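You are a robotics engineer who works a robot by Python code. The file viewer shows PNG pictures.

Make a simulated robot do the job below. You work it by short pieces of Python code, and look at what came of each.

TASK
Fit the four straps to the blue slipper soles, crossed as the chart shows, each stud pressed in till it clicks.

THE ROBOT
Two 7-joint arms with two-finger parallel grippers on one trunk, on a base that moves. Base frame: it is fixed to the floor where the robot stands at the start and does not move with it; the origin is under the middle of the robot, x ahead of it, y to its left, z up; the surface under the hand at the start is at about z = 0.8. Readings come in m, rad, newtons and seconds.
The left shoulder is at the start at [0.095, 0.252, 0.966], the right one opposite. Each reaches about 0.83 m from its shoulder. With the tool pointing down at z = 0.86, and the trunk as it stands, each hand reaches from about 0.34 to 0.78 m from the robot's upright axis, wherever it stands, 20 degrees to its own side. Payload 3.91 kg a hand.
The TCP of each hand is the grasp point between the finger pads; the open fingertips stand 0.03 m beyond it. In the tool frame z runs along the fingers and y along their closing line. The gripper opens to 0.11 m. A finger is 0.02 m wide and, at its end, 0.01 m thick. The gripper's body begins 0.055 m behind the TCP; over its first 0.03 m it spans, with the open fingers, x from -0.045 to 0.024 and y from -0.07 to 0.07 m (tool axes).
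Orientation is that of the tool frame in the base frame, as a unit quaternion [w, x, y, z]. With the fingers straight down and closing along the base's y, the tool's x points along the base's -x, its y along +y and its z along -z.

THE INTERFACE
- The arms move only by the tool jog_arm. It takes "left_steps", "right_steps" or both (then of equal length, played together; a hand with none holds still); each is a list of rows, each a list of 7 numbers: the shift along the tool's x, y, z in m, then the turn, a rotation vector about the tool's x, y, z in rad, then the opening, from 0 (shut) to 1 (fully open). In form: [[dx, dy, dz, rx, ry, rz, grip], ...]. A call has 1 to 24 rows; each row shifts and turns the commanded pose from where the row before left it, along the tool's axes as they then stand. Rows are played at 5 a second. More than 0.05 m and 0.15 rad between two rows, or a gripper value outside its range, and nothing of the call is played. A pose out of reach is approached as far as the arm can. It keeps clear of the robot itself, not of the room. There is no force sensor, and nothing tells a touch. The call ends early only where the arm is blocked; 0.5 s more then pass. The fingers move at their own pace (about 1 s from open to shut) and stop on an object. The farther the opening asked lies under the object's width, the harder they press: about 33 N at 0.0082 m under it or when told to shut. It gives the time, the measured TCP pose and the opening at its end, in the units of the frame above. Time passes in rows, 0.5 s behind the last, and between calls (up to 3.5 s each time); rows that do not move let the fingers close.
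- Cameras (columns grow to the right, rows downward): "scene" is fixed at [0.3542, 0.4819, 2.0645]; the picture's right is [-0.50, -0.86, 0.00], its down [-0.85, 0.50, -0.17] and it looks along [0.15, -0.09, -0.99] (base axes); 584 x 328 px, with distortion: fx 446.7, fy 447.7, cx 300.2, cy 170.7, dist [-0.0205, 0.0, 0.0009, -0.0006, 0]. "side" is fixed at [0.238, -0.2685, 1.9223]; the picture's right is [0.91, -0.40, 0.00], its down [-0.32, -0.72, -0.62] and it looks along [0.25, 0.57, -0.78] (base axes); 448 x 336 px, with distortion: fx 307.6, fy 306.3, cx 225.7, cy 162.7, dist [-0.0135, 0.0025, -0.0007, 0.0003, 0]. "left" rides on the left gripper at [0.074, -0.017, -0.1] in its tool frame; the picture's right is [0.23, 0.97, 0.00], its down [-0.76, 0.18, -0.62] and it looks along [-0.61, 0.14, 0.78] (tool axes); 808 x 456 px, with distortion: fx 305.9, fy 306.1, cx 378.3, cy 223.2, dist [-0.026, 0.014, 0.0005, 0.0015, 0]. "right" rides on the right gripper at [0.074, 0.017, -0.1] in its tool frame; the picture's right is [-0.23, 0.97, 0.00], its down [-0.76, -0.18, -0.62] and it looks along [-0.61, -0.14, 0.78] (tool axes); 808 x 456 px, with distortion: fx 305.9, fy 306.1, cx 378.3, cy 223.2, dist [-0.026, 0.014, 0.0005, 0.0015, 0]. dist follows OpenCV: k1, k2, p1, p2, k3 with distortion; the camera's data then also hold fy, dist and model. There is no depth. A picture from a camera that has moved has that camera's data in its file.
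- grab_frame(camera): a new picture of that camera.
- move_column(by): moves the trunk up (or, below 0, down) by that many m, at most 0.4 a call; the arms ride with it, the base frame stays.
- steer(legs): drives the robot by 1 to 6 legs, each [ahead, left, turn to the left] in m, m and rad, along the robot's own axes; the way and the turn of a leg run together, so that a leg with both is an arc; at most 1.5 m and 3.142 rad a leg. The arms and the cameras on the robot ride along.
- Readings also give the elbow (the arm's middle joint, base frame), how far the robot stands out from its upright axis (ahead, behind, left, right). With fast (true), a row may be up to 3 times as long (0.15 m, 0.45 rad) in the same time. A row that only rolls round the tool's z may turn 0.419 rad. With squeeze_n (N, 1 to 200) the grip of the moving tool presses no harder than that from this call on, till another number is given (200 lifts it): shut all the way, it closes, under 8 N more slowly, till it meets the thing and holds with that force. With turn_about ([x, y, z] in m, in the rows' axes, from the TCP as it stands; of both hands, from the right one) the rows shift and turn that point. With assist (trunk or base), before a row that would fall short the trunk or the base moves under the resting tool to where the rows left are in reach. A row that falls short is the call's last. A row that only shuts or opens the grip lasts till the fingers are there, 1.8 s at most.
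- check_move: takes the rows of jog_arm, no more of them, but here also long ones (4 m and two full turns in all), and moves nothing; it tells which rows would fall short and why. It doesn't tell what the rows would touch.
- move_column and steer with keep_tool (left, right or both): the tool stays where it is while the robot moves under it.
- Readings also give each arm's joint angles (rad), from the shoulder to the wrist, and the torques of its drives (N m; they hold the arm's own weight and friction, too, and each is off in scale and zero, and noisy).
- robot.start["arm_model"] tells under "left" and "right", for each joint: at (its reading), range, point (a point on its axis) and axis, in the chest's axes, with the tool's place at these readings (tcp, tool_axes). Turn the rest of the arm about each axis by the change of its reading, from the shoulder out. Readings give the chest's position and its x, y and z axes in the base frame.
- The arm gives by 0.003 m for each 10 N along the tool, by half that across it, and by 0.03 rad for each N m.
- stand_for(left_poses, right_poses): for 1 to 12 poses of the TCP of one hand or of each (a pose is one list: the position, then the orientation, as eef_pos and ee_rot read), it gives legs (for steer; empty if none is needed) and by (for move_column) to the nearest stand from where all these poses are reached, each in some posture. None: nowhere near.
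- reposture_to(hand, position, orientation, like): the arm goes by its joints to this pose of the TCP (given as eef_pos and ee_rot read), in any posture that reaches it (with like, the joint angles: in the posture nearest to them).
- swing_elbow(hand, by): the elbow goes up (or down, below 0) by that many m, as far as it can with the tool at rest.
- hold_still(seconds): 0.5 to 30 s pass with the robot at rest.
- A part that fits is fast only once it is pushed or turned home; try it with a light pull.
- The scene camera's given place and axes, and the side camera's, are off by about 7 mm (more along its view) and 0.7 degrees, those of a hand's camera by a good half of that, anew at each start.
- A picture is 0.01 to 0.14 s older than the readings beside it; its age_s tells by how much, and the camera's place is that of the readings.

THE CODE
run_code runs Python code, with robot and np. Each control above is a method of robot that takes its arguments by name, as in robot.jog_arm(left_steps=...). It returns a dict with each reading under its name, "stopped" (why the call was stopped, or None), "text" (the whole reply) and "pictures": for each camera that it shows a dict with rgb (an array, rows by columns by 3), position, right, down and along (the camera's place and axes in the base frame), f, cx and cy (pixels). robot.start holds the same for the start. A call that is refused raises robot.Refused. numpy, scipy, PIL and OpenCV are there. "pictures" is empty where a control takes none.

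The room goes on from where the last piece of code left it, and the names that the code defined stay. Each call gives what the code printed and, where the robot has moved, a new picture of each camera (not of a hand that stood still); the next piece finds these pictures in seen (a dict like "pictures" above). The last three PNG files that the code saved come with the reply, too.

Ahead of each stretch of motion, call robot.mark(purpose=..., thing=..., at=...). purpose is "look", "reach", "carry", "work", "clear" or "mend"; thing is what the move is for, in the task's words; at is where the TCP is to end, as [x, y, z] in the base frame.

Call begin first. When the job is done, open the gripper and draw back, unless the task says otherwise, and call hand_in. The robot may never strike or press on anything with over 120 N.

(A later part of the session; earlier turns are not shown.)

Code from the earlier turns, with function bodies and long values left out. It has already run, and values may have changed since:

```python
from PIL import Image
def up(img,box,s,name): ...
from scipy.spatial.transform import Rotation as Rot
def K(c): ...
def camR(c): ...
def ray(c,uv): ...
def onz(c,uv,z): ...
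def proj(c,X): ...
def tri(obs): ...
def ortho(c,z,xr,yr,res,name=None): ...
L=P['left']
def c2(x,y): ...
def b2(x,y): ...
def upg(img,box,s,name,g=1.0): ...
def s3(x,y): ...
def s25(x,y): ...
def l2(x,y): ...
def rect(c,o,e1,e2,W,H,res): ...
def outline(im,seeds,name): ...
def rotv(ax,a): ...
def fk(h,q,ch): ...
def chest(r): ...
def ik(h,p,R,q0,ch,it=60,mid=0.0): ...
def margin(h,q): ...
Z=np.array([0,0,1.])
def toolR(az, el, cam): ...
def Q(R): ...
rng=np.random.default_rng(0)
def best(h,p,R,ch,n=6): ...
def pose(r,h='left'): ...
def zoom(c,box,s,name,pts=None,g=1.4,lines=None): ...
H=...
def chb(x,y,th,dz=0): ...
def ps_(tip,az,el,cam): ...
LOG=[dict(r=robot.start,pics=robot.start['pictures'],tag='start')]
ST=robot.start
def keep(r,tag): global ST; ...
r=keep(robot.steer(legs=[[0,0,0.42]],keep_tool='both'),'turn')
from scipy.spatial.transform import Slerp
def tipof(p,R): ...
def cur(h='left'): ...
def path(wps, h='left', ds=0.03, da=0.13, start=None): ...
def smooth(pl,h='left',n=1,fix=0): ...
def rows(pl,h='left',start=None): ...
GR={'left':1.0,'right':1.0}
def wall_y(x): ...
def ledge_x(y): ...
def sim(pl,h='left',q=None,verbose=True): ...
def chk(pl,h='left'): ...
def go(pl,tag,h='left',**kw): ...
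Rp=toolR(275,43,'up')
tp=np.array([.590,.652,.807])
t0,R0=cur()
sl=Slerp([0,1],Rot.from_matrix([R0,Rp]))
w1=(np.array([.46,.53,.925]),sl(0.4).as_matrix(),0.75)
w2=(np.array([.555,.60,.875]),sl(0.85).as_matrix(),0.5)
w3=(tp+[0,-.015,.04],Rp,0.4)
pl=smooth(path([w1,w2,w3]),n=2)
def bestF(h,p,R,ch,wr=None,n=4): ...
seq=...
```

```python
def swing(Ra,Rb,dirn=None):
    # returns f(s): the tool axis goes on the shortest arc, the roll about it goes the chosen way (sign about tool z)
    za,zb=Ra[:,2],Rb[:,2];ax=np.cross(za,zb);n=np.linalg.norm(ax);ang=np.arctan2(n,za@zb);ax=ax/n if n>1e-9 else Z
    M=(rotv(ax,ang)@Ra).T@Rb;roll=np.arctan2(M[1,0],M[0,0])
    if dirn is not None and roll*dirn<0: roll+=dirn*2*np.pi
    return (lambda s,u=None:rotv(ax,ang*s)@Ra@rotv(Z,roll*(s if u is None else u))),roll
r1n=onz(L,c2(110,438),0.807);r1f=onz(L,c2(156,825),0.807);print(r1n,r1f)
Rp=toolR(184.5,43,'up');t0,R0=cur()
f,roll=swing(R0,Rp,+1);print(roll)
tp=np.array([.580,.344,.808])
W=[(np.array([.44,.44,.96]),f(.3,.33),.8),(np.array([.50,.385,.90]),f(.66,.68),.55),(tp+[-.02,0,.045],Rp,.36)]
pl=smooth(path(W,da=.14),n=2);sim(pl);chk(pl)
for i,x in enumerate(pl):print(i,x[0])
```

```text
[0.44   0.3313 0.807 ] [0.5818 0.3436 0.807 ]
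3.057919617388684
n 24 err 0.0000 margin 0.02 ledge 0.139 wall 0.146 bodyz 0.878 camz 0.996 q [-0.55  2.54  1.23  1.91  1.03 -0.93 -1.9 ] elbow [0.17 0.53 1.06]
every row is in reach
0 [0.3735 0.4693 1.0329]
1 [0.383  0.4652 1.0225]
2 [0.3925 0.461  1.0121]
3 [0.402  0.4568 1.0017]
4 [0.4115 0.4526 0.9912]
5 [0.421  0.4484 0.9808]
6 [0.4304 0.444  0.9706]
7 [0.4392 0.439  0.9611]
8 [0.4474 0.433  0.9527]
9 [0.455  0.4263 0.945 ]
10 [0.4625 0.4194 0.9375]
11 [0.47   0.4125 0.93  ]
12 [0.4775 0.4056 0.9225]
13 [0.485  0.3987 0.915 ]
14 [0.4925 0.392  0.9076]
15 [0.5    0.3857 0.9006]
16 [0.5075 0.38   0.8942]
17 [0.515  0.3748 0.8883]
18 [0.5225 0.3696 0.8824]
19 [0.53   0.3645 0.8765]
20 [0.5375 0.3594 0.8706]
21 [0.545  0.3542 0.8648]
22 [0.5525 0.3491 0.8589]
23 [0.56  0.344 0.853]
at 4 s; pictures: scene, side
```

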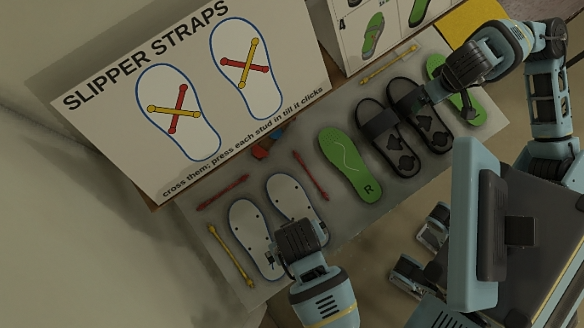

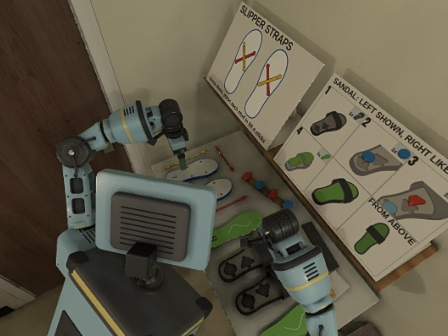

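```python
def grab(cam='left'):
    r=robot.grab_frame(camera=cam);return r['pictures'][cam]
LOG[1]['pics']['left']=grab()
robot.mark(purpose='reach',thing='red strap beside the right sole',at=list(tp-.03*Rp[:,2]))
go(pl[:8],'in1');go(pl[8:16],'in2');go(pl[16:],'in3')
for i,n in zip((-3,-2,-1),'abc'):
    print(LOG[i]['pics'].keys());zoom(LOG[i]['pics']['left'],(0,0,808,330),2,n+'.png')
```

```text
2 in1 tip [0.44   0.4377 0.9609] err mm [ 0.7 -1.3 -0.2] rot [ 0.002  0.001 -0.   ] open 0.0879 q [-0.129, 2.449, 1.086, 1.648, 2.026, -1.386, -0.606] elbow [0.0926, 0.5278, 1.1527]
3 in2 tip [0.498  0.3861 0.9007] err mm [-2.   0.4  0.1] rot [ 0.001  0.    -0.005] open 0.06 q [-0.272, 2.475, 1.121, 1.855, 1.634, -1.038, -1.321] elbow [0.1209, 0.5308, 1.1221]
4 in3 tip [0.5603 0.3447 0.8534] err mm [0.3 0.7 0.4] rot [-0.     0.003  0.002] open 0.0394 q [-0.513, 2.559, 1.182, 1.901, 1.045, -0.904, -1.883] elbow [0.1705, 0.5265, 1.0719]
dict_keys([])
Traceback (most recent call last):
  File "code14", line 8, in <module>
    print(LOG[i]['pics'].keys());zoom(LOG[i]['pics']['left'],(0,0,808,330),2,n+'.png')
                                      ~~~~~~~~~~~~~~^^^^^^^^
KeyError: 'left'
at 11 s; pictures: scene, left, side
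```

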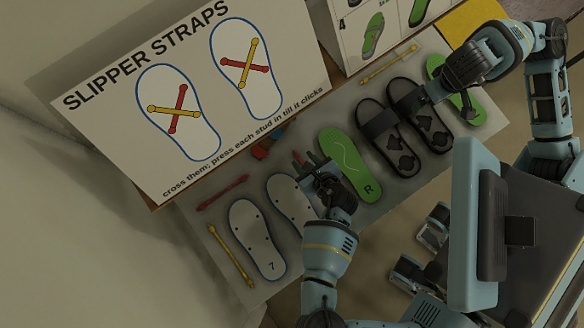

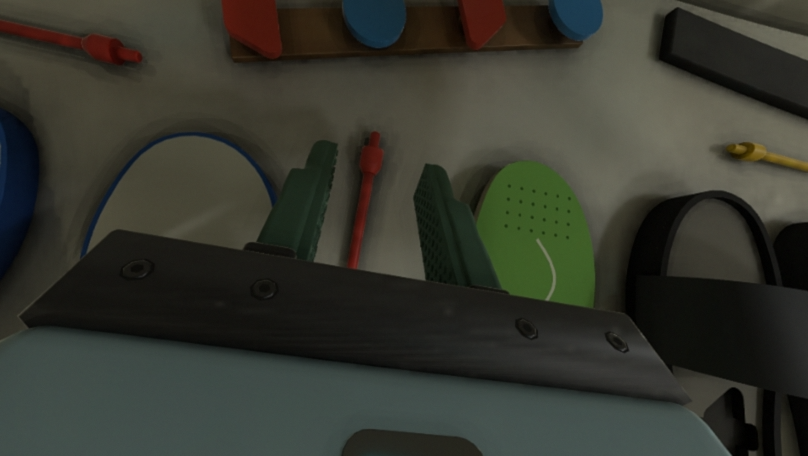

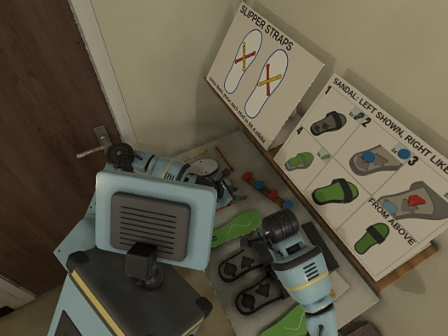

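```python
LOG[4]['pics']=dict(seen)
_go=go
def go(pl,tag,h='left',**kw):
    r=_go(pl,tag,h,**kw);LOG[-1]['pics']={h:grab(h)};return r
def pic(i=-1,cam='left'): return LOG[i]['pics'][cam]
for i in (0,1,4):
    c=pic(i);p,R=pose(LOG[i]['r']);print(i,R.T@(c['position']-p),np.round(R.T@camR(c),4).T.ravel(),c['age_s'])
def avg(cam='left',n=4):
    cs=[grab(cam) for _ in range(n)];c=dict(cs[-1]);c['rgb']=np.mean([x['rgb'] for x in cs],0).round().astype(np.uint8);return c
LOG[4]['pics']['left']=avg()
zoom(pic(4),(290,120,470,260),7,'a.png',g=1.9)
a=zoom(pic(0),(210,105,290,185),8,None,g=1.9);b=zoom(pic(0),(465,165,545,245),8,None,g=1.9);Image.fromarray(np.hstack([a,b])).save('b.png')
zoom(pic(4),(0,0,300,200),4,'c.png',g=1.8)
```

```text
0 [ 0.0728 -0.0175 -0.1013] [ 0.2271  0.9739 -0.0002 -0.7621  0.1776 -0.6226 -0.6063  0.1416  0.7825] 0.044
1 [ 0.0738 -0.0182 -0.1026] [ 0.226   0.9741 -0.0034 -0.7643  0.1751 -0.6206 -0.604   0.1429  0.7841] 0.034
4 [ 0.0748 -0.016  -0.0996] [ 0.2269  0.9739  0.0004 -0.7611  0.1776 -0.6238 -0.6076  0.1412  0.7816] 0.035
at 11 s; pictures: a.png, b.png, c.png
```

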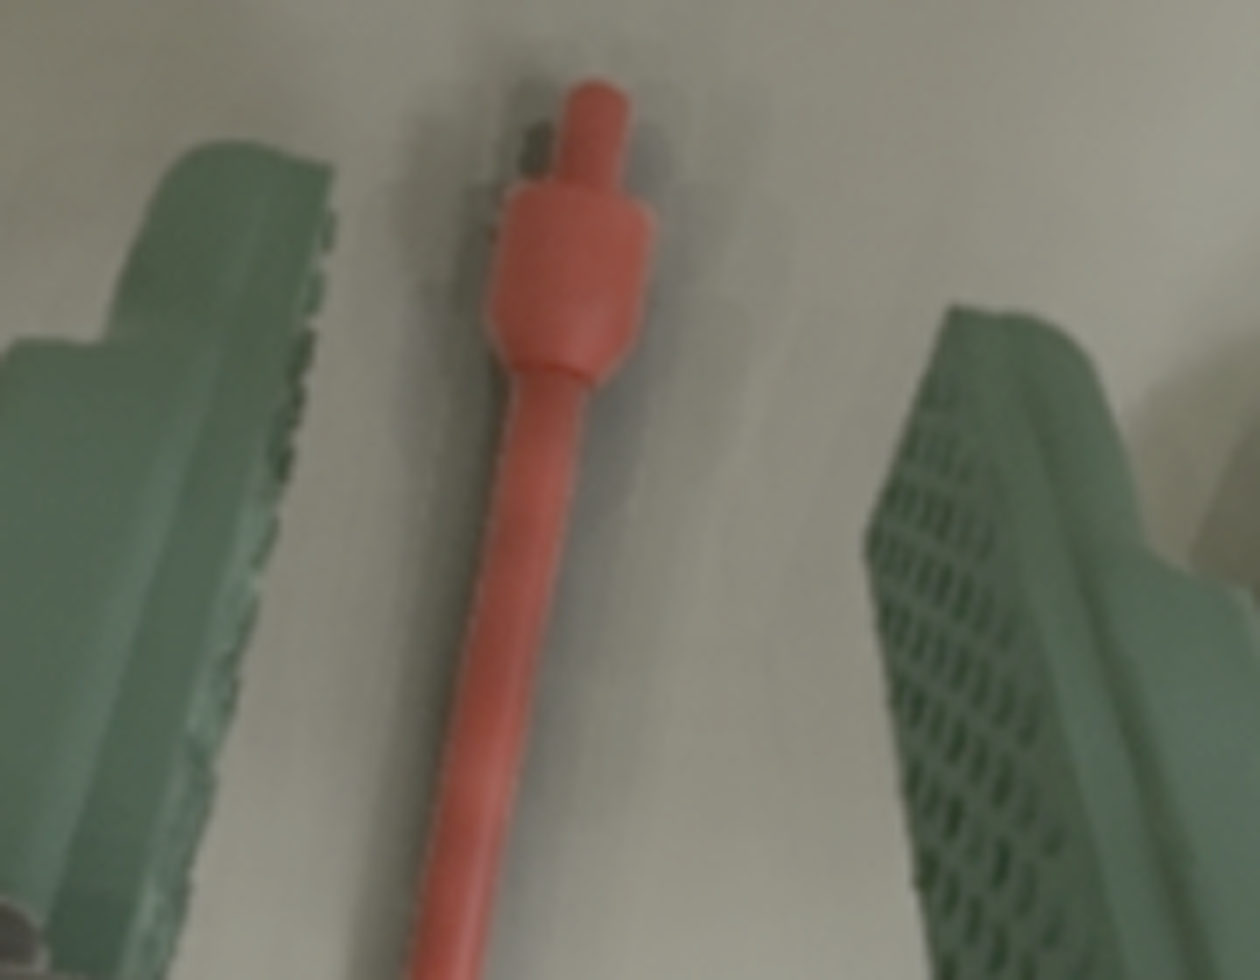

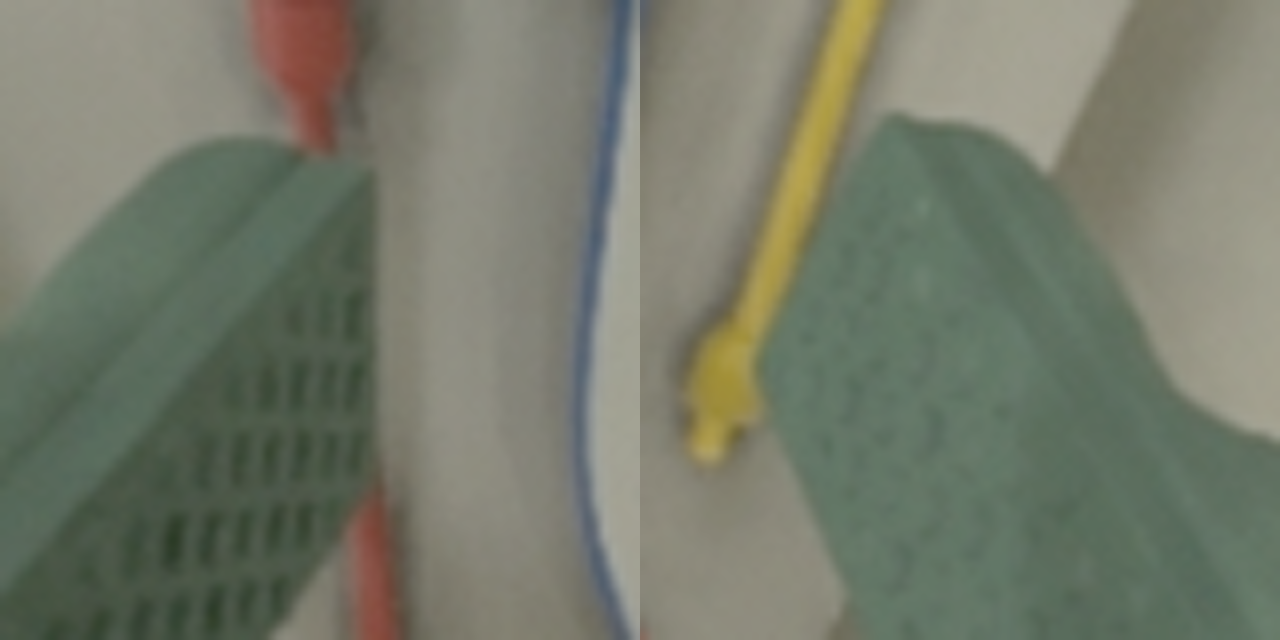

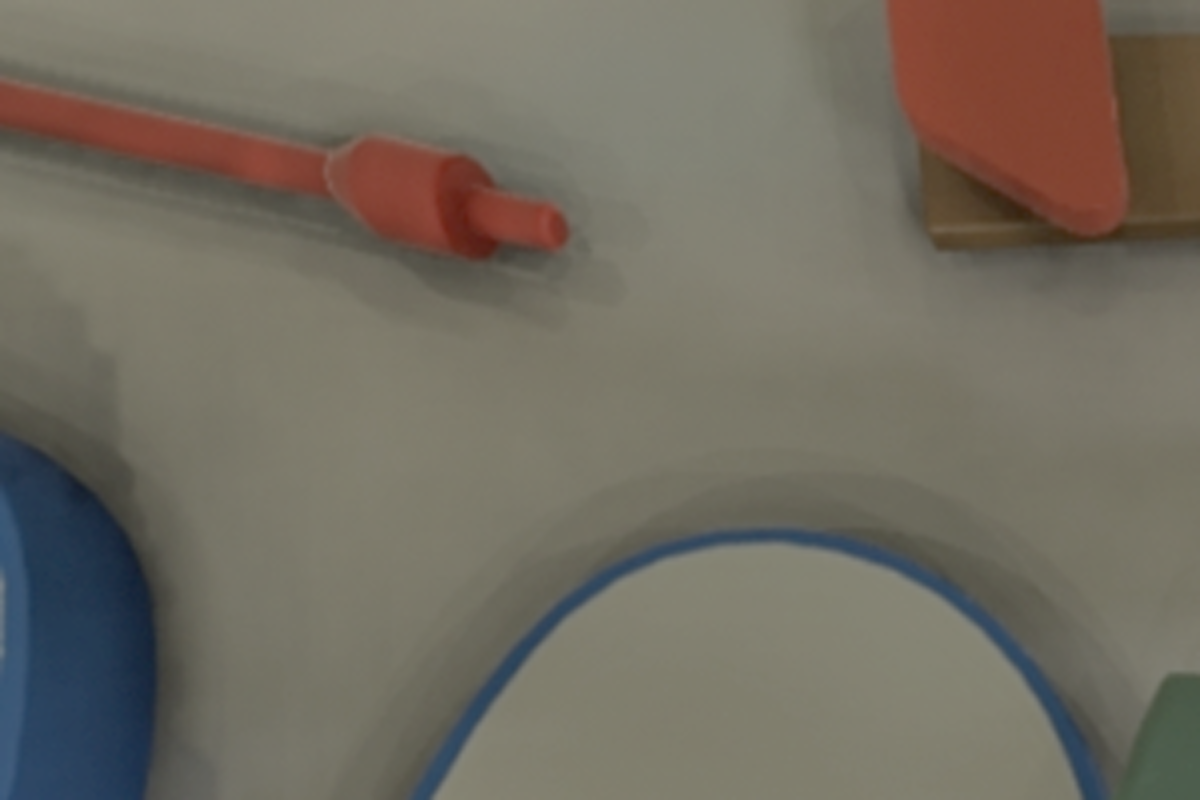

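```python
from scipy.optimize import least_squares
def orth(M): U,_,V=np.linalg.svd(M);return U@V
MNT={'left':(np.array([.074,-.017,-.1]),orth(np.array([[.2271,.9739,0],[-.7619,.1776,-.6229],[-.6066,.1414,.7823]]).T)),
     'right':(np.array([.074,.017,-.1]),orth(np.array([[-.2271,.9739,0],[-.7619,-.1776,-.6229],[-.6066,-.1414,.7823]]).T))}
CAL={'left':np.zeros(6),'right':np.zeros(6)}
def handpose(c,h='left'):
    t,M=MNT[h];R=camR(c)@M.T;return np.array(c['position'])-R@t,R
def mk(c,p,R):
    d=dict(c);d['position']=p;d['right'],d['down'],d['along']=R[:,0],R[:,1],R[:,2];return d
def toolcam(c,h='left',cal=None):
    cal=CAL[h] if cal is None else cal;t,M=MNT[h];return mk(c,t+cal[:3],Rot.from_rotvec(cal[3:]).as_matrix()@M)
def cc(c,h='left',cal=None,dp=None):
    p,R=handpose(c,h)
    if dp is not None: p=p+dp[:3];R=Rot.from_rotvec(dp[3:]).as_matrix()@R
    tc=toolcam(c,h,cal);return mk(c,p+R@tc['position'],R@camR(tc))
for i in (0,1,4):
    p,R=handpose(pic(i));print(i,p,Rot.from_matrix(R).as_quat(),pose(LOG[i]['r'])[0])
t,R=LOG[4]['target'][:2];print(t-.03*R[:,2],Rot.from_matrix(R).as_quat())
a=zoom(pic(0),(240,190,280,230),12,None,g=1.9);b=zoom(pic(0),(345,215,385,255),12,None,g=1.9);c=zoom(pic(0),(295,225,335,265),12,None,g=1.9)
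Image.fromarray(np.hstack([a,b,c])).save('a.png')
zoom(pic(4),(200,0,620,80),3.5,'b.png',g=1.8)
zoom(pic(4),(640,100,808,200),6,'c.png',g=1.8)
```

```text
0 [0.363  0.4736 1.0742] [-0.      1.      0.0001 -0.0002] [0.3618 0.4741 1.0729]
1 [0.3639 0.4725 1.0756] [ 0.0035  1.      0.0004 -0.0018] [0.364  0.4736 1.0733]
4 [0.5393 0.342  0.8742] [ 0.9172  0.037   0.3964 -0.0161] [0.5385 0.3429 0.8739]
[0.5381 0.3423 0.8735] [ 0.9164  0.036   0.3984 -0.0157]
at 11 s; pictures: a.png, b.png, c.png
```

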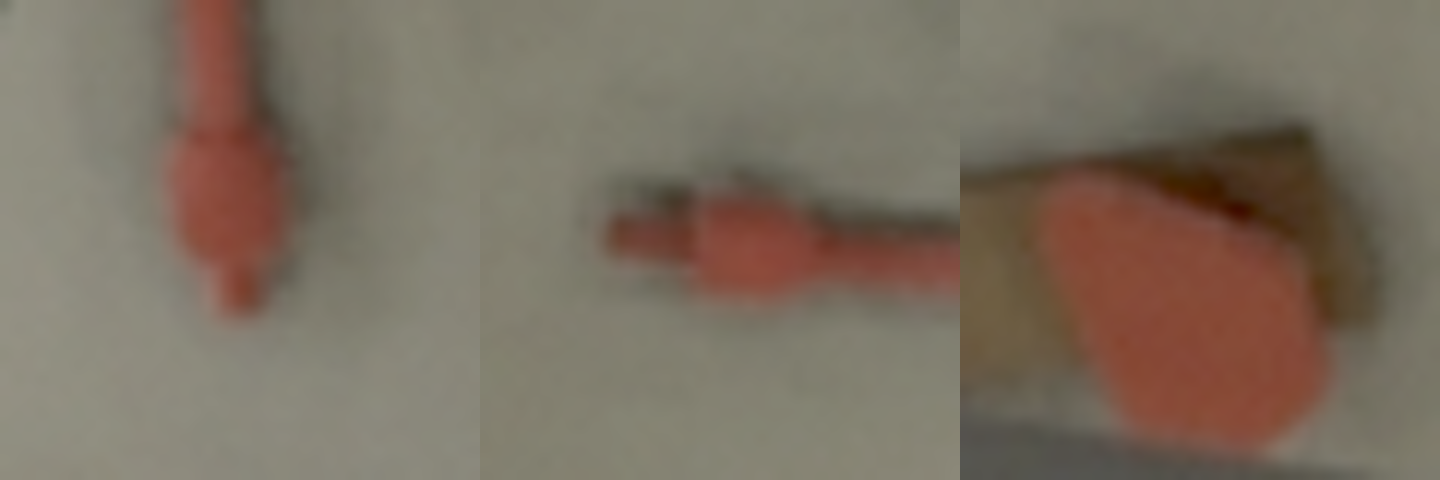

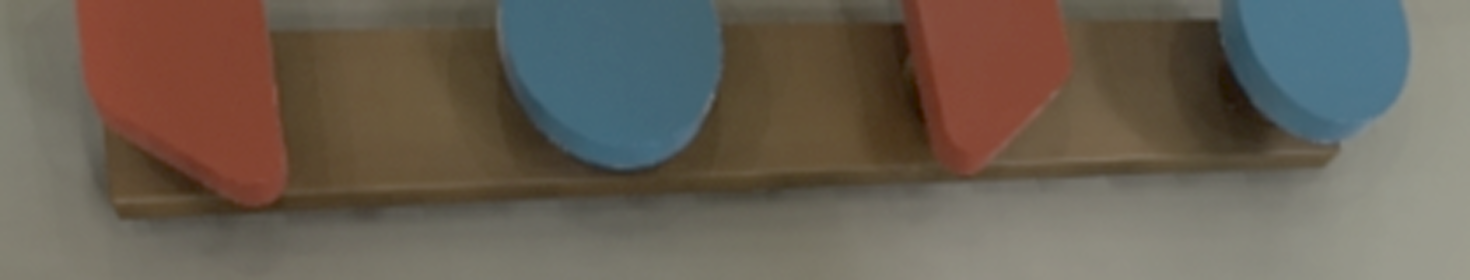

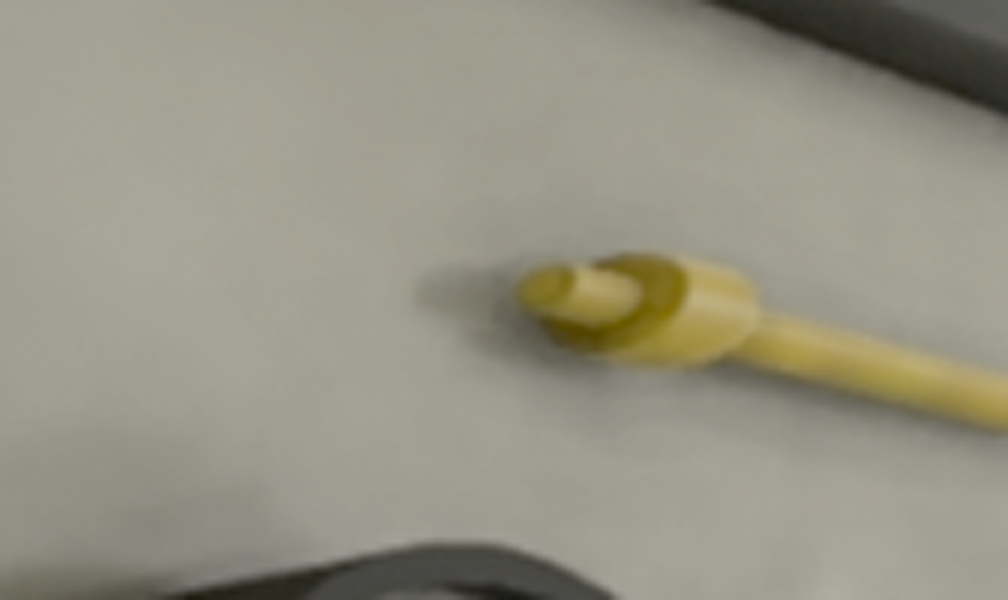

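```python
def zp(x,y,x0,y0,s): return (x0+(x+.5)/s-.5,y0+(y+.5)/s-.5)
FING=[(.1099,-1,1,(256.6,125.8)),(.1099,-1,-1,(256.6,164.3)),(.1099,1,1,(496.1,178.6)),(.1099,1,-1,(479.6,210.8)),(.0394,-1,1,(337.0,143.1)),(.0394,1,1,(425.6,162.9)),(.0394,1,-1,(412.9,197.4))]
OBS={'r1tip':[(0,zp(238,305,240,190,12),.6),(4,zp(598,92,290,120,7),.5)],
     'r1col':[(0,zp(228,210,240,190,12),.7),(4,zp(572,265,290,120,7),1.)],
     'r2tip':[(0,zp(615-480,236,345,215,12),.5),(4,zp(555,229,0,0,4),.4)],
     'r2col':[(0,zp(745-480,247,345,215,12),.7),(4,zp(428,197,0,0,4),1.)],
     'hold':[(0,zp(1312-960,122,295,225,12),.7),(4,zp(118,219,200,0,3.5),.5)]}
def meanpose(i,h='left'):
    p1,R1=handpose(pic(i,h),h);p2,R2=pose(LOG[i]['r'],h)
    return np.r_[(p2-p1)/2,Rot.from_matrix(R2@R1.T).as_rotvec()/2]
def BA(OBS,FING,h='left',zpri={},show=True,samez=[],sp=.0006,sr=.002):
    views=sorted({o[0] for v in OBS.values() for o in v});names=list(OBS)
    X0=[]
    for n in names:
        o=OBS[n];X0.append(tri([(cc(pic(i,h),h),uv) for i,uv,_ in o])[0] if len(o)>1 else onz(cc(pic(o[0][0],h),h),o[0][1],.81))
    mp={i:meanpose(i,h) for i in views};c0=pic(views[0],h)
    def un(x): return x[:6],x[6:9],x[9:9+6*len(views)].reshape(-1,6),x[9+6*len(views):].reshape(-1,3)
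    def res(x,det=False):
        cal,fg,dp,X=un(x);r=[cal[:3]/.003,cal[3:]/.006,(fg-[.01,.0005,.03])/[.001,.001,.001],(dp[:,:3]/sp).ravel(),(dp[:,3:]/sr).ravel()];d={}
        tc=toolcam(c0,h,cal)
        for w,sy,sx,uv in FING: r.append((proj(tc,[sx*fg[0],sy*(w/2+fg[1]),fg[2]])[0]-uv)/.5);d[('f',w,sy,sx)]=r[-1]*.5
        cs={i:cc(pic(i,h),h,cal,dp[k]+mp[i]) for k,i in enumerate(views)}
        for k,n in enumerate(names):
            for i,uv,s in OBS[n]: r.append((proj(cs[i],X[k])[0]-uv)/s);d[(n,i)]=r[-1]*s
            if n in zpri: r.append([(X[k][2]-zpri[n][0])/zpri[n][1]])
        for grp in samez:
            zs=np.array([X[names.index(n)][2]-o for n,o in grp]);r.append((zs-zs.mean())/.0003)
        return (d,cs) if det else np.concatenate(r)
    x0=np.r_[CAL[h],.01,.0005,.03,np.zeros(6*len(views)),np.ravel(X0)]
    s=least_squares(res,x0,x_scale=1e-3,loss='soft_l1',f_scale=2);cal,fg,dp,X=un(s.x);sd=un(np.sqrt(np.diag(np.linalg.inv(s.jac.T@s.jac))))
    d,cs=res(s.x,True)
    if show:
        print('cal',cal,'sd',sd[0],'fg',fg,'cost',round(s.cost,1))
        for k,n in enumerate(names): print(n,X[k],'sd',np.round(sd[3][k]*1000,1),[(i,np.round(d[(n,i)],1).tolist()) for i,_,_ in OBS[n] if np.abs(d[(n,i)]).max()>.8])
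        print('fing',[np.round(v,1).tolist() for k,v in d.items() if k[0]=='f'])
    return cal,dict(zip(names,X)),cs,{i:dp[k]+mp[i] for k,i in enumerate(views)}
SZ=[[('r1tip',.007),('r1col',.007),('r2tip',.007),('r2col',.007),('hold',0)]]
cal,PT,cs,DP=BA(OBS,FING,samez=SZ)
c=cs[4];z=PT['r1col'][2]
for n,a,b in [('collar w',(497,255),(648,280)),('pin w',(562,130),(627,140)),('pin len',(597,85),(585,195)),('collar len',(585,195),(565,335)),('to neck',(585,195),(553,380)),('strap w',(483,550),(558,560))]:
    print(n,np.linalg.norm(onz(c,zp(*a,290,120,7),z)-onz(c,zp(*b,290,120,7),z)))
print(onz(c,zp(585,195,290,120,7),z),onz(c,zp(450,970,290,120,7),z-.003))
```

```text
cal [-0.0056  0.0016  0.002   0.0053  0.0033 -0.0049] sd [0.0006 0.0006 0.0012 0.0034 0.0032 0.0023] fg [0.0096 0.0009 0.0299] cost 8.8
r1tip [0.6015 0.3479 0.8067] sd [1.6 0.7 2.7] []
r1col [0.585  0.3463 0.8067] sd [1.6 0.8 2.7] []
r2tip [0.6033 0.4946 0.8066] sd [1.6 1.4 2.7] []
r2col [0.602  0.5117 0.8067] sd [1.7 1.6 2.7] []
hold [0.6225 0.4471 0.7997] sd [1.8 1.1 2.7] []
fing [[-0.4, -0.3], [-0.1, 0.6], [-0.1, 0.2], [-0.8, -0.3], [0.5, 0.2], [0.3, 0.1], [0.5, -0.4]]
collar w 0.013902264765306527
pin w 0.006047097885178294
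pin len 0.01070982118925969
collar len 0.013425435926760643
to neck 0.017773243767034003
strap w 0.006710968766970176
[0.5916 0.3467 0.8067] [0.5209 0.3406 0.8037]
at 11 s; pictures: none, as the robot has not moved
```

```python
CAL['left']=cal
def cur(h='left'):
    p,R=pose(ST,h)
    for i in range(len(LOG)-1,-1,-1):
        if LOG[i]['r'] is ST and h in LOG[i]['pics'] and 'est' not in LOG[i]:
            p1,R1=handpose(pic(i,h),h);p=(p+p1)/2;R=orth(R+R1)
    return tipof(p,R),R
c=cs[4]
pb=onz(c,zp(157,650,0,0,4),.7997);d=ray(c,zp(27,650,0,0,4));o=c['position'];s=np.linalg.norm((pb-o)[:2])/np.linalg.norm(d[:2]);print('sole edge',pb,o+s*d)
Rp=toolR(184.9,43,'up')
tg=np.array([.5843,.3461,.807])
print(cur())
pl=path([(tg+[-.003,0,.011],Rp,.28)],ds=.012);sim(pl)
go(pl,'pre1');LOG[-1]['pics']['left']=avg()
print(handpose(pic())[0],pose(ST)[0])
zoom(pic(),(290,110,470,250),7,'a.png',g=1.9,pts=proj(cc(pic()),[PT['r1tip'],PT['r1col']]))
zoom(pic(),(0,0,300,200),4,'b.png',g=1.8,pts=proj(cc(pic()),[PT['r2tip'],PT['r2col'],PT['hold']]))
```

```text
sole edge [0.529  0.5246 0.7997] [0.5237 0.525  0.8139]
(array([0.5607, 0.3442, 0.8535]), array([[ 0.6825,  0.0805,  0.7264],
       [ 0.0551, -0.9968,  0.0587],
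       [ 0.7288, -0.0001, -0.6848]]))
n 4 err 0.0008 margin 0.02 ledge 0.189 wall 0.157 bodyz 0.843 camz 0.961 q [-0.91  2.55  1.57  1.82  0.88 -1.1  -2.07] elbow [0.19 0.54 0.97]
5 pre1 tip [0.582  0.3473 0.82  ] err mm [0.7 1.2 2. ] rot [-0.006 -0.004  0.004] open 0.0303 q [-0.735, 2.56, 1.351, 1.824, 0.93, -0.974, -1.951] elbow [0.1873, 0.5305, 1.0134]
[0.5592 0.3458 0.8399] [0.5601 0.3455 0.8404]
at 12 s; pictures: scene, left, side, a.png, b.png
```

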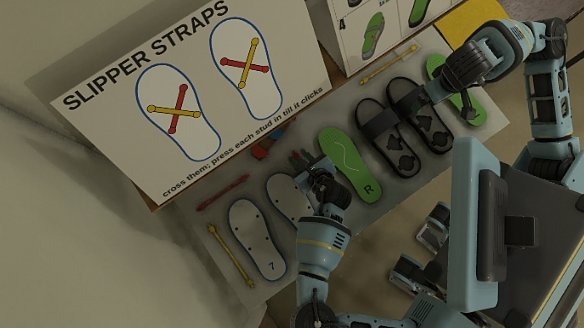

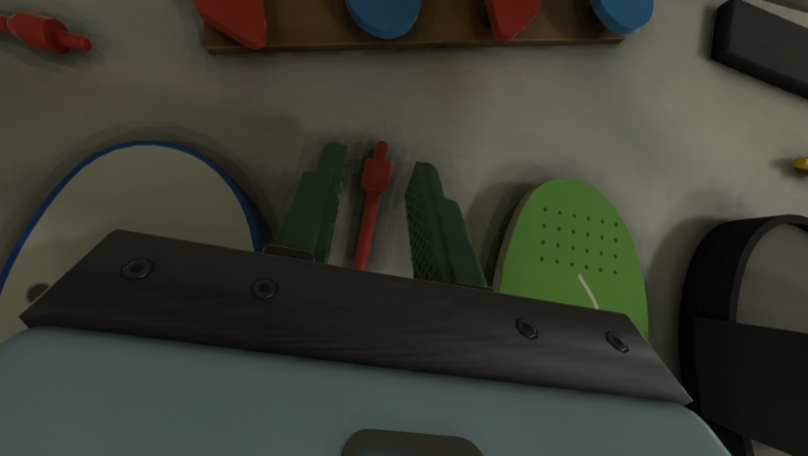

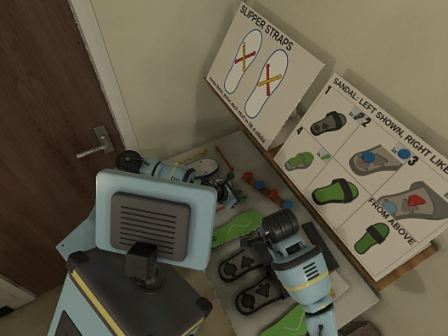

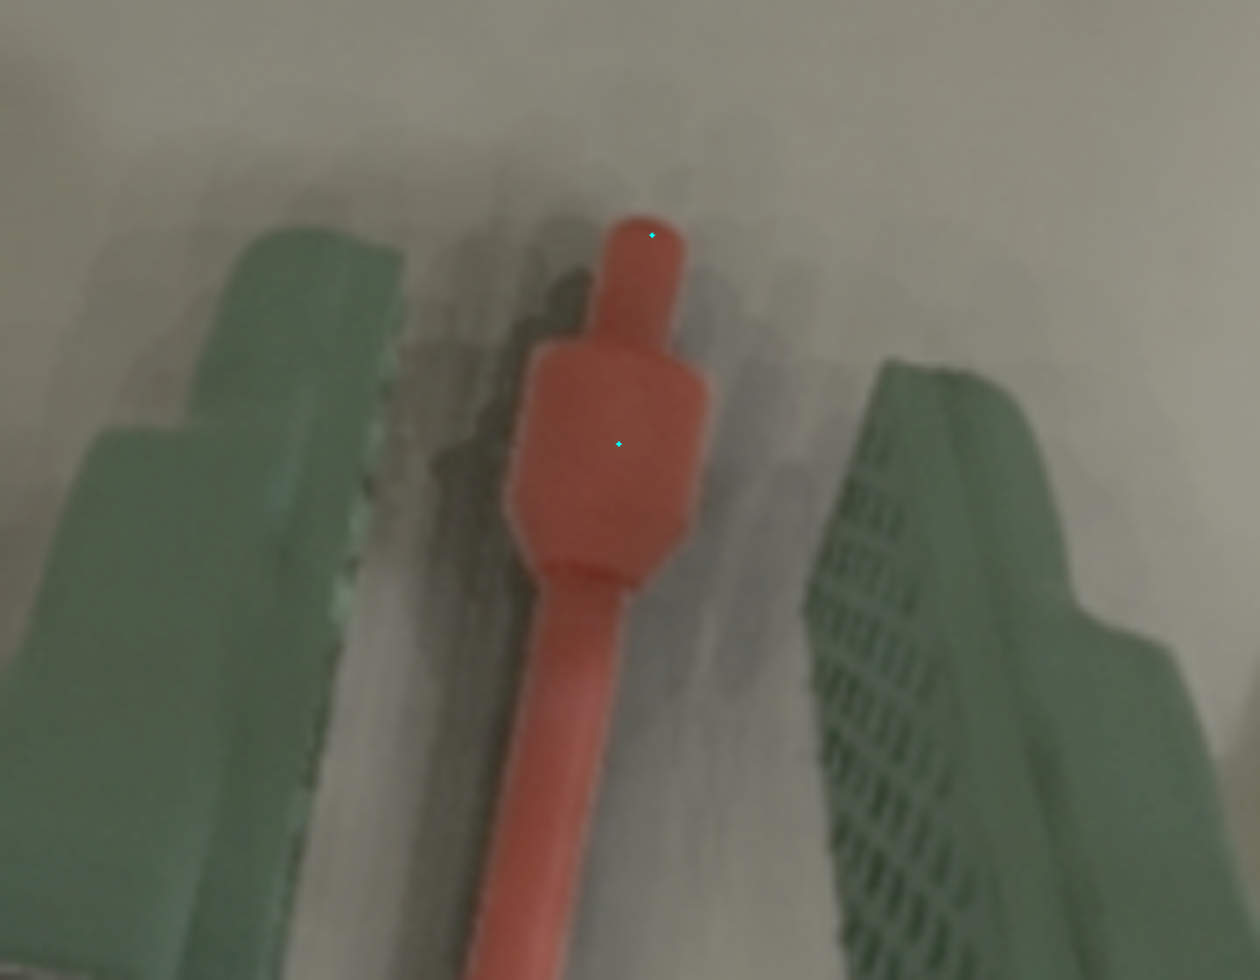

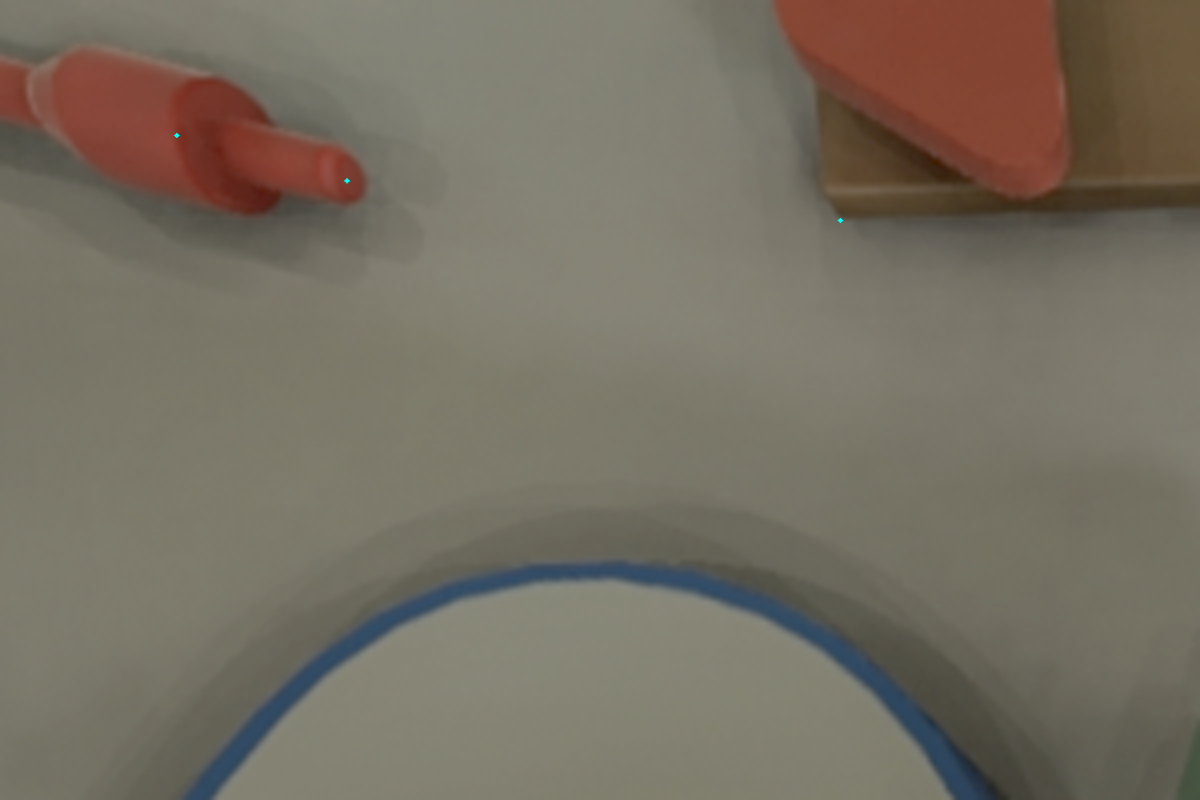

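```python
OBS['r1tip'].append((5,zp(647,232,290,110,7),.5))
OBS['r1col'].append((5,zp(611,440,290,110,7),.8))
OBS['r2tip'].append((5,zp(346,176,0,0,4),.4))
OBS['hold'].append((5,zp(833,218,0,0,4),.4))
OBS['r2face']=[(4,zp(470,207,0,0,4),.4),(5,zp(229,146,0,0,4),.4),(0,zp(700-480,243,345,215,12),.8)]
OBS['Rfl']=[(0,c2(502,693),.3),(5,(38,292.5),.8)]
FING+=[(.0303,-1,1,zp(405,253,290,110,7)),(.0303,1,1,zp(886,357,290,110,7)),(.0303,1,-1,zp(802,605,290,110,7))]
cal,PT,cs,DP=BA(OBS,FING,samez=SZ);CAL['left']=cal
c=cs[5];z=PT['r1col'][2]
for n,a,b in [('collar w',(519,430),(702,462)),('pin w',(598,280),(679,293)),('pin len',(647,232),(622,365)),('collar len',(622,365),(598,520)),('to neck',(622,365),(590,585))]:
    print(n,np.linalg.norm(onz(c,zp(*a,290,110,7),z)-onz(c,zp(*b,290,110,7),z)))
F=onz(c,zp(622,365,290,110,7),z);print(F,onz(c,zp(517,970,290,110,7),z-.003),DP[5],cur())
```

```text
cal [-0.0058  0.0017  0.0017  0.0057  0.0041 -0.005 ] sd [0.0005 0.0005 0.0011 0.0031 0.003  0.0022] fg [0.0097 0.0008 0.0295] cost 13.5
r1tip [0.6018 0.3478 0.8063] sd [1.3 0.5 2.1] []
r1col [0.5853 0.3463 0.8063] sd [1.2 0.6 2.1] []
r2tip [0.6038 0.495  0.8062] sd [1.3 1.2 2.1] []
r2col [0.6024 0.5122 0.8063] sd [1.4 1.4 2.1] []
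hold [0.6227 0.4477 0.7993] sd [1.4 0.9 2.1] []
r2face [0.6026 0.5063 0.8067] sd [1.4 1.5 2.2] []
Rfl [0.4951 0.4612 0.8175] sd [0.8 0.8 1.6] []
fing [[-0.5, -0.4], [-0.3, 0.8], [-0.2, 0.2], [-1.0, -0.1], [0.5, 0.2], [0.1, 0.0], [0.2, -0.2], [0.2, -0.2], [0.2, 0.3], [0.2, -0.7]]
collar w 0.013810447822064125
pin w 0.006193310515726119
pin len 0.010708889794458647
collar len 0.012075807246273065
to neck 0.017016496193102113
[0.5911 0.3469 0.8063] [0.546  0.3426 0.8033] [ 0.0001 -0.0005  0.0001 -0.0005 -0.0004  0.0005] (array([0.5816, 0.3475, 0.8198]), array([[ 0.6764,  0.0895,  0.7311],
       [ 0.0651, -0.996 ,  0.0618],
       [ 0.7337,  0.0058, -0.6794]]))
at 12 s; pictures: none, as the robot has not moved
```

```python
tg=np.array([.5846,.3463,.8064])
pl=path([(tg,Rp,.24)],ds=.007)
go(pl,'at1');LOG[-1]['pics']['left']=avg()
print(handpose(pic())[0],pose(ST)[0])
zoom(pic(),(290,110,470,250),7,'a.png',g=1.9,pts=proj(cc(pic()),[PT['r1tip'],PT['r1col'],F]))
zoom(pic(),(0,0,300,200),4,'b.png',g=1.8,pts=proj(cc(pic()),[PT['r2tip'],PT['r2face'],PT['hold']]))
```

```text
6 at1 tip [0.5828 0.3454 0.8085] err mm [-1.8 -0.9  2.1] rot [ 0.001 -0.003 -0.007] open 0.0264 q [-0.855, 2.557, 1.461, 1.812, 0.874, -1.025, -2.012] elbow [0.1877, 0.5335, 0.9831]
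[0.5605 0.3434 0.8286] [0.5609 0.3437 0.8289]
at 13 s; pictures: scene, left, side, a.png, b.png
```

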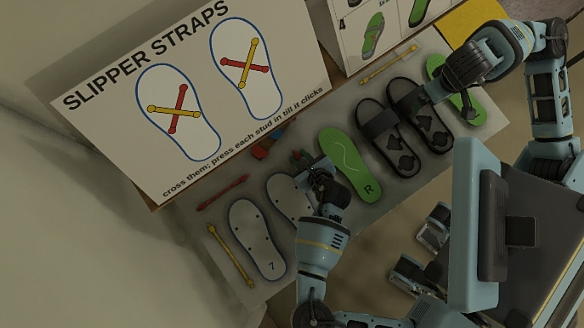

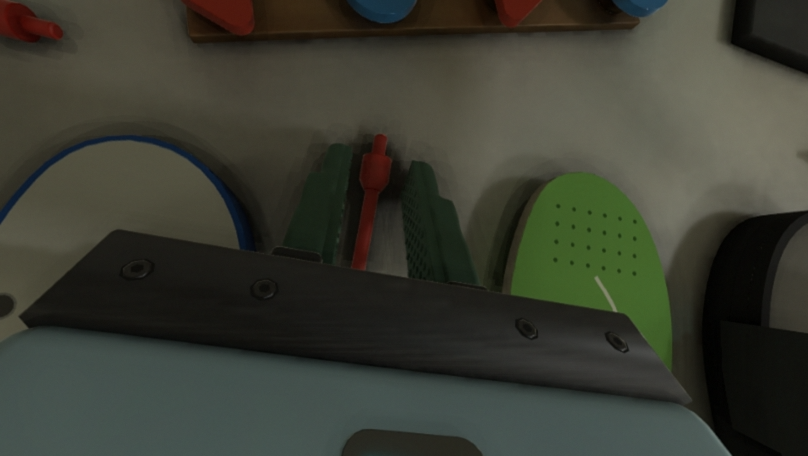

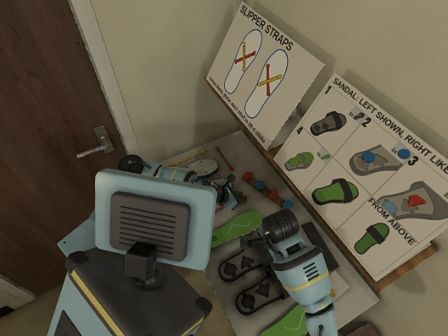

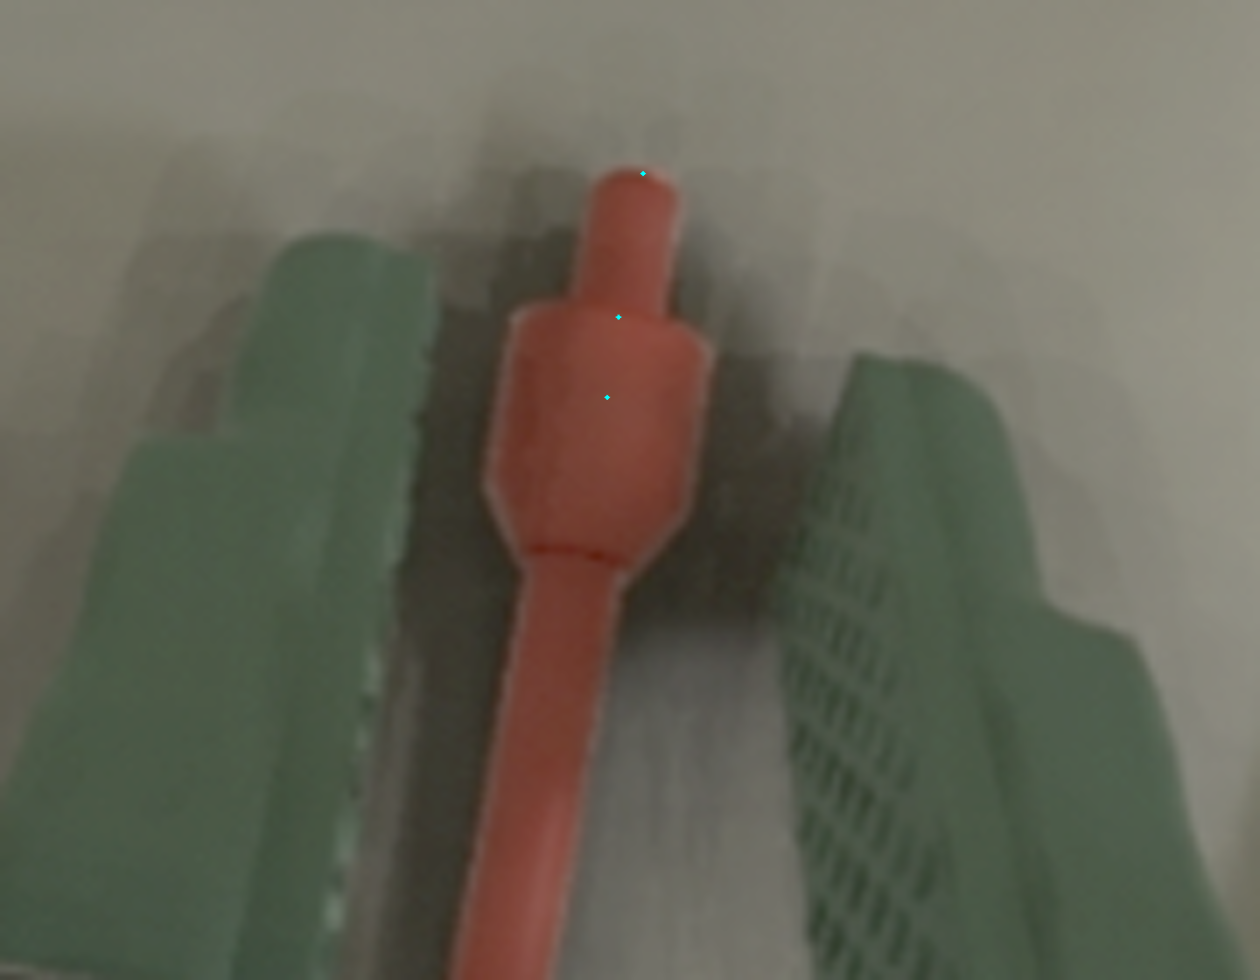

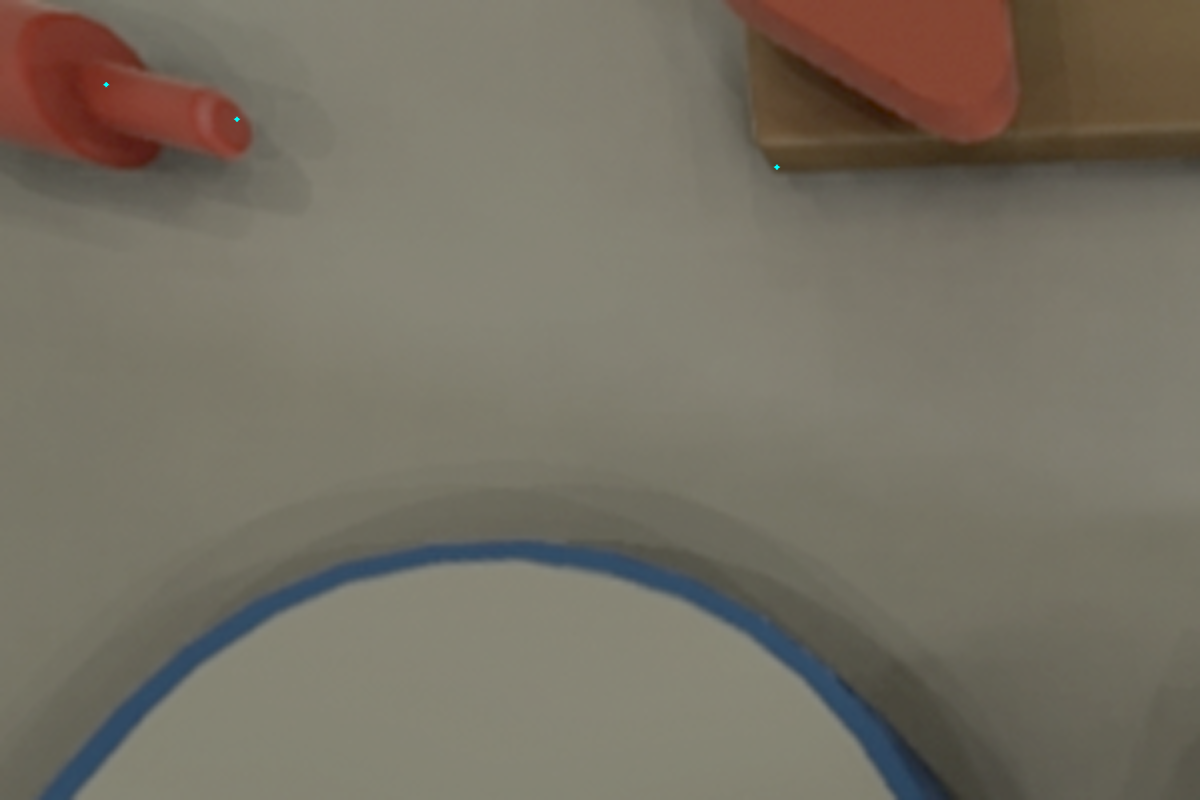

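```python
for i in (4,5,6): print(LOG[i]['r']['left_joint torques'])
OBS['r1tip'].append((6,zp(637,186,290,110,7),.5))
OBS['r1col'].append((6,zp(600,410,290,110,7),.8))
OBS['r2tip'].append((6,zp(228,125,0,0,4),.4))
OBS['hold'].append((6,zp(774,172,0,0,4),.4))
OBS['r2face'].append((6,zp(90,91,0,0,4),.4))
cal,PT,cs,DP=BA(OBS,FING,samez=SZ);CAL['left']=cal
c=cs[6];z=PT['r1col'][2];F=onz(c,zp(612,330,290,110,7),z)
p,R=handpose(pic(6));p=p+DP[6][:3];R=Rot.from_rotvec(DP[6][3:]).as_matrix()@R
print('F',F,'tip',tipof(p,R),'corners',p+R@[.0097,0,.0295],p+R@[-.0097,0,.0295],'F tool',R.T@(F-p))
print('w',np.linalg.norm(onz(c,zp(498,400,290,110,7),z)-onz(c,zp(703,430,290,110,7),z)))
```

```text
[18.99, -0.04, 8.04, -2.38, -0.52, 0.15, -0.03]
[19.73, 0.42, 8.49, -1.52, -0.48, 0.31, -0.08]
[16.97, -0.49, 7.29, -0.61, -0.35, 0.22, -0.05]
cal [-0.0058  0.0017  0.0017  0.0058  0.004  -0.0049] sd [0.0005 0.0005 0.0011 0.0031 0.003  0.0022] fg [0.0097 0.0008 0.0295] cost 16.9
r1tip [0.6015 0.3479 0.8065] sd [1.2 0.4 1.9] []
r1col [0.585  0.3464 0.8065] sd [1.1 0.4 1.9] []
r2tip [0.6036 0.495  0.8064] sd [1.2 1.2 1.9] []
r2col [0.6021 0.5122 0.8065] sd [1.4 1.3 1.9] []
hold [0.6226 0.4476 0.7995] sd [1.3 0.8 1.9] []
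r2face [0.6016 0.5051 0.8083] sd [1.2 1.4 2. ] []
Rfl [0.4948 0.4611 0.8179] sd [0.8 0.7 1.5] []
fing [[-0.5, -0.3], [-0.2, 0.8], [-0.2, 0.2], [-1.0, -0.1], [0.5, 0.2], [0.1, 0.0], [0.2, -0.2], [0.2, -0.2], [0.2, 0.3], [0.2, -0.7]]
F [0.5907 0.3471 0.8065] tip [0.5831 0.3452 0.8082] corners [0.5893 0.3457 0.8157] [0.5762 0.3447 0.8014] F tool [ 0.004  -0.0013  0.0368]
w 0.014221219305873363
at 13 s; pictures: none, as the robot has not moved
```

```python
def rel(d,g,h='left',n=1):
    t,R=cur(h);return [(t+np.array(d)*(i+1)/n,R,g) for i in range(n)]
pl=rel([.0005,.0012,0],.2);pl.append((pl[0][0],pl[0][1],0.0))
go(pl,'close1');LOG[-1]['pics']['left']=avg()
print(ST['left_joint torques'])
zoom(pic(),(290,110,470,250),7,'a.png',g=1.9)
```

```text
7 close1 tip [0.5839 0.3458 0.807 ] err mm [ 0.8 -0.7 -1.4] rot [-0.     0.002  0.003] open 0.0125 q [-0.853, 2.56, 1.457, 1.806, 0.876, -1.025, -2.011] elbow [0.1897, 0.5329, 0.9814]
[17.17, -1.3, 6.69, -1.41, -0.3, -0.11, -0.17]
at 13 s; pictures: scene, left, side, a.png
```

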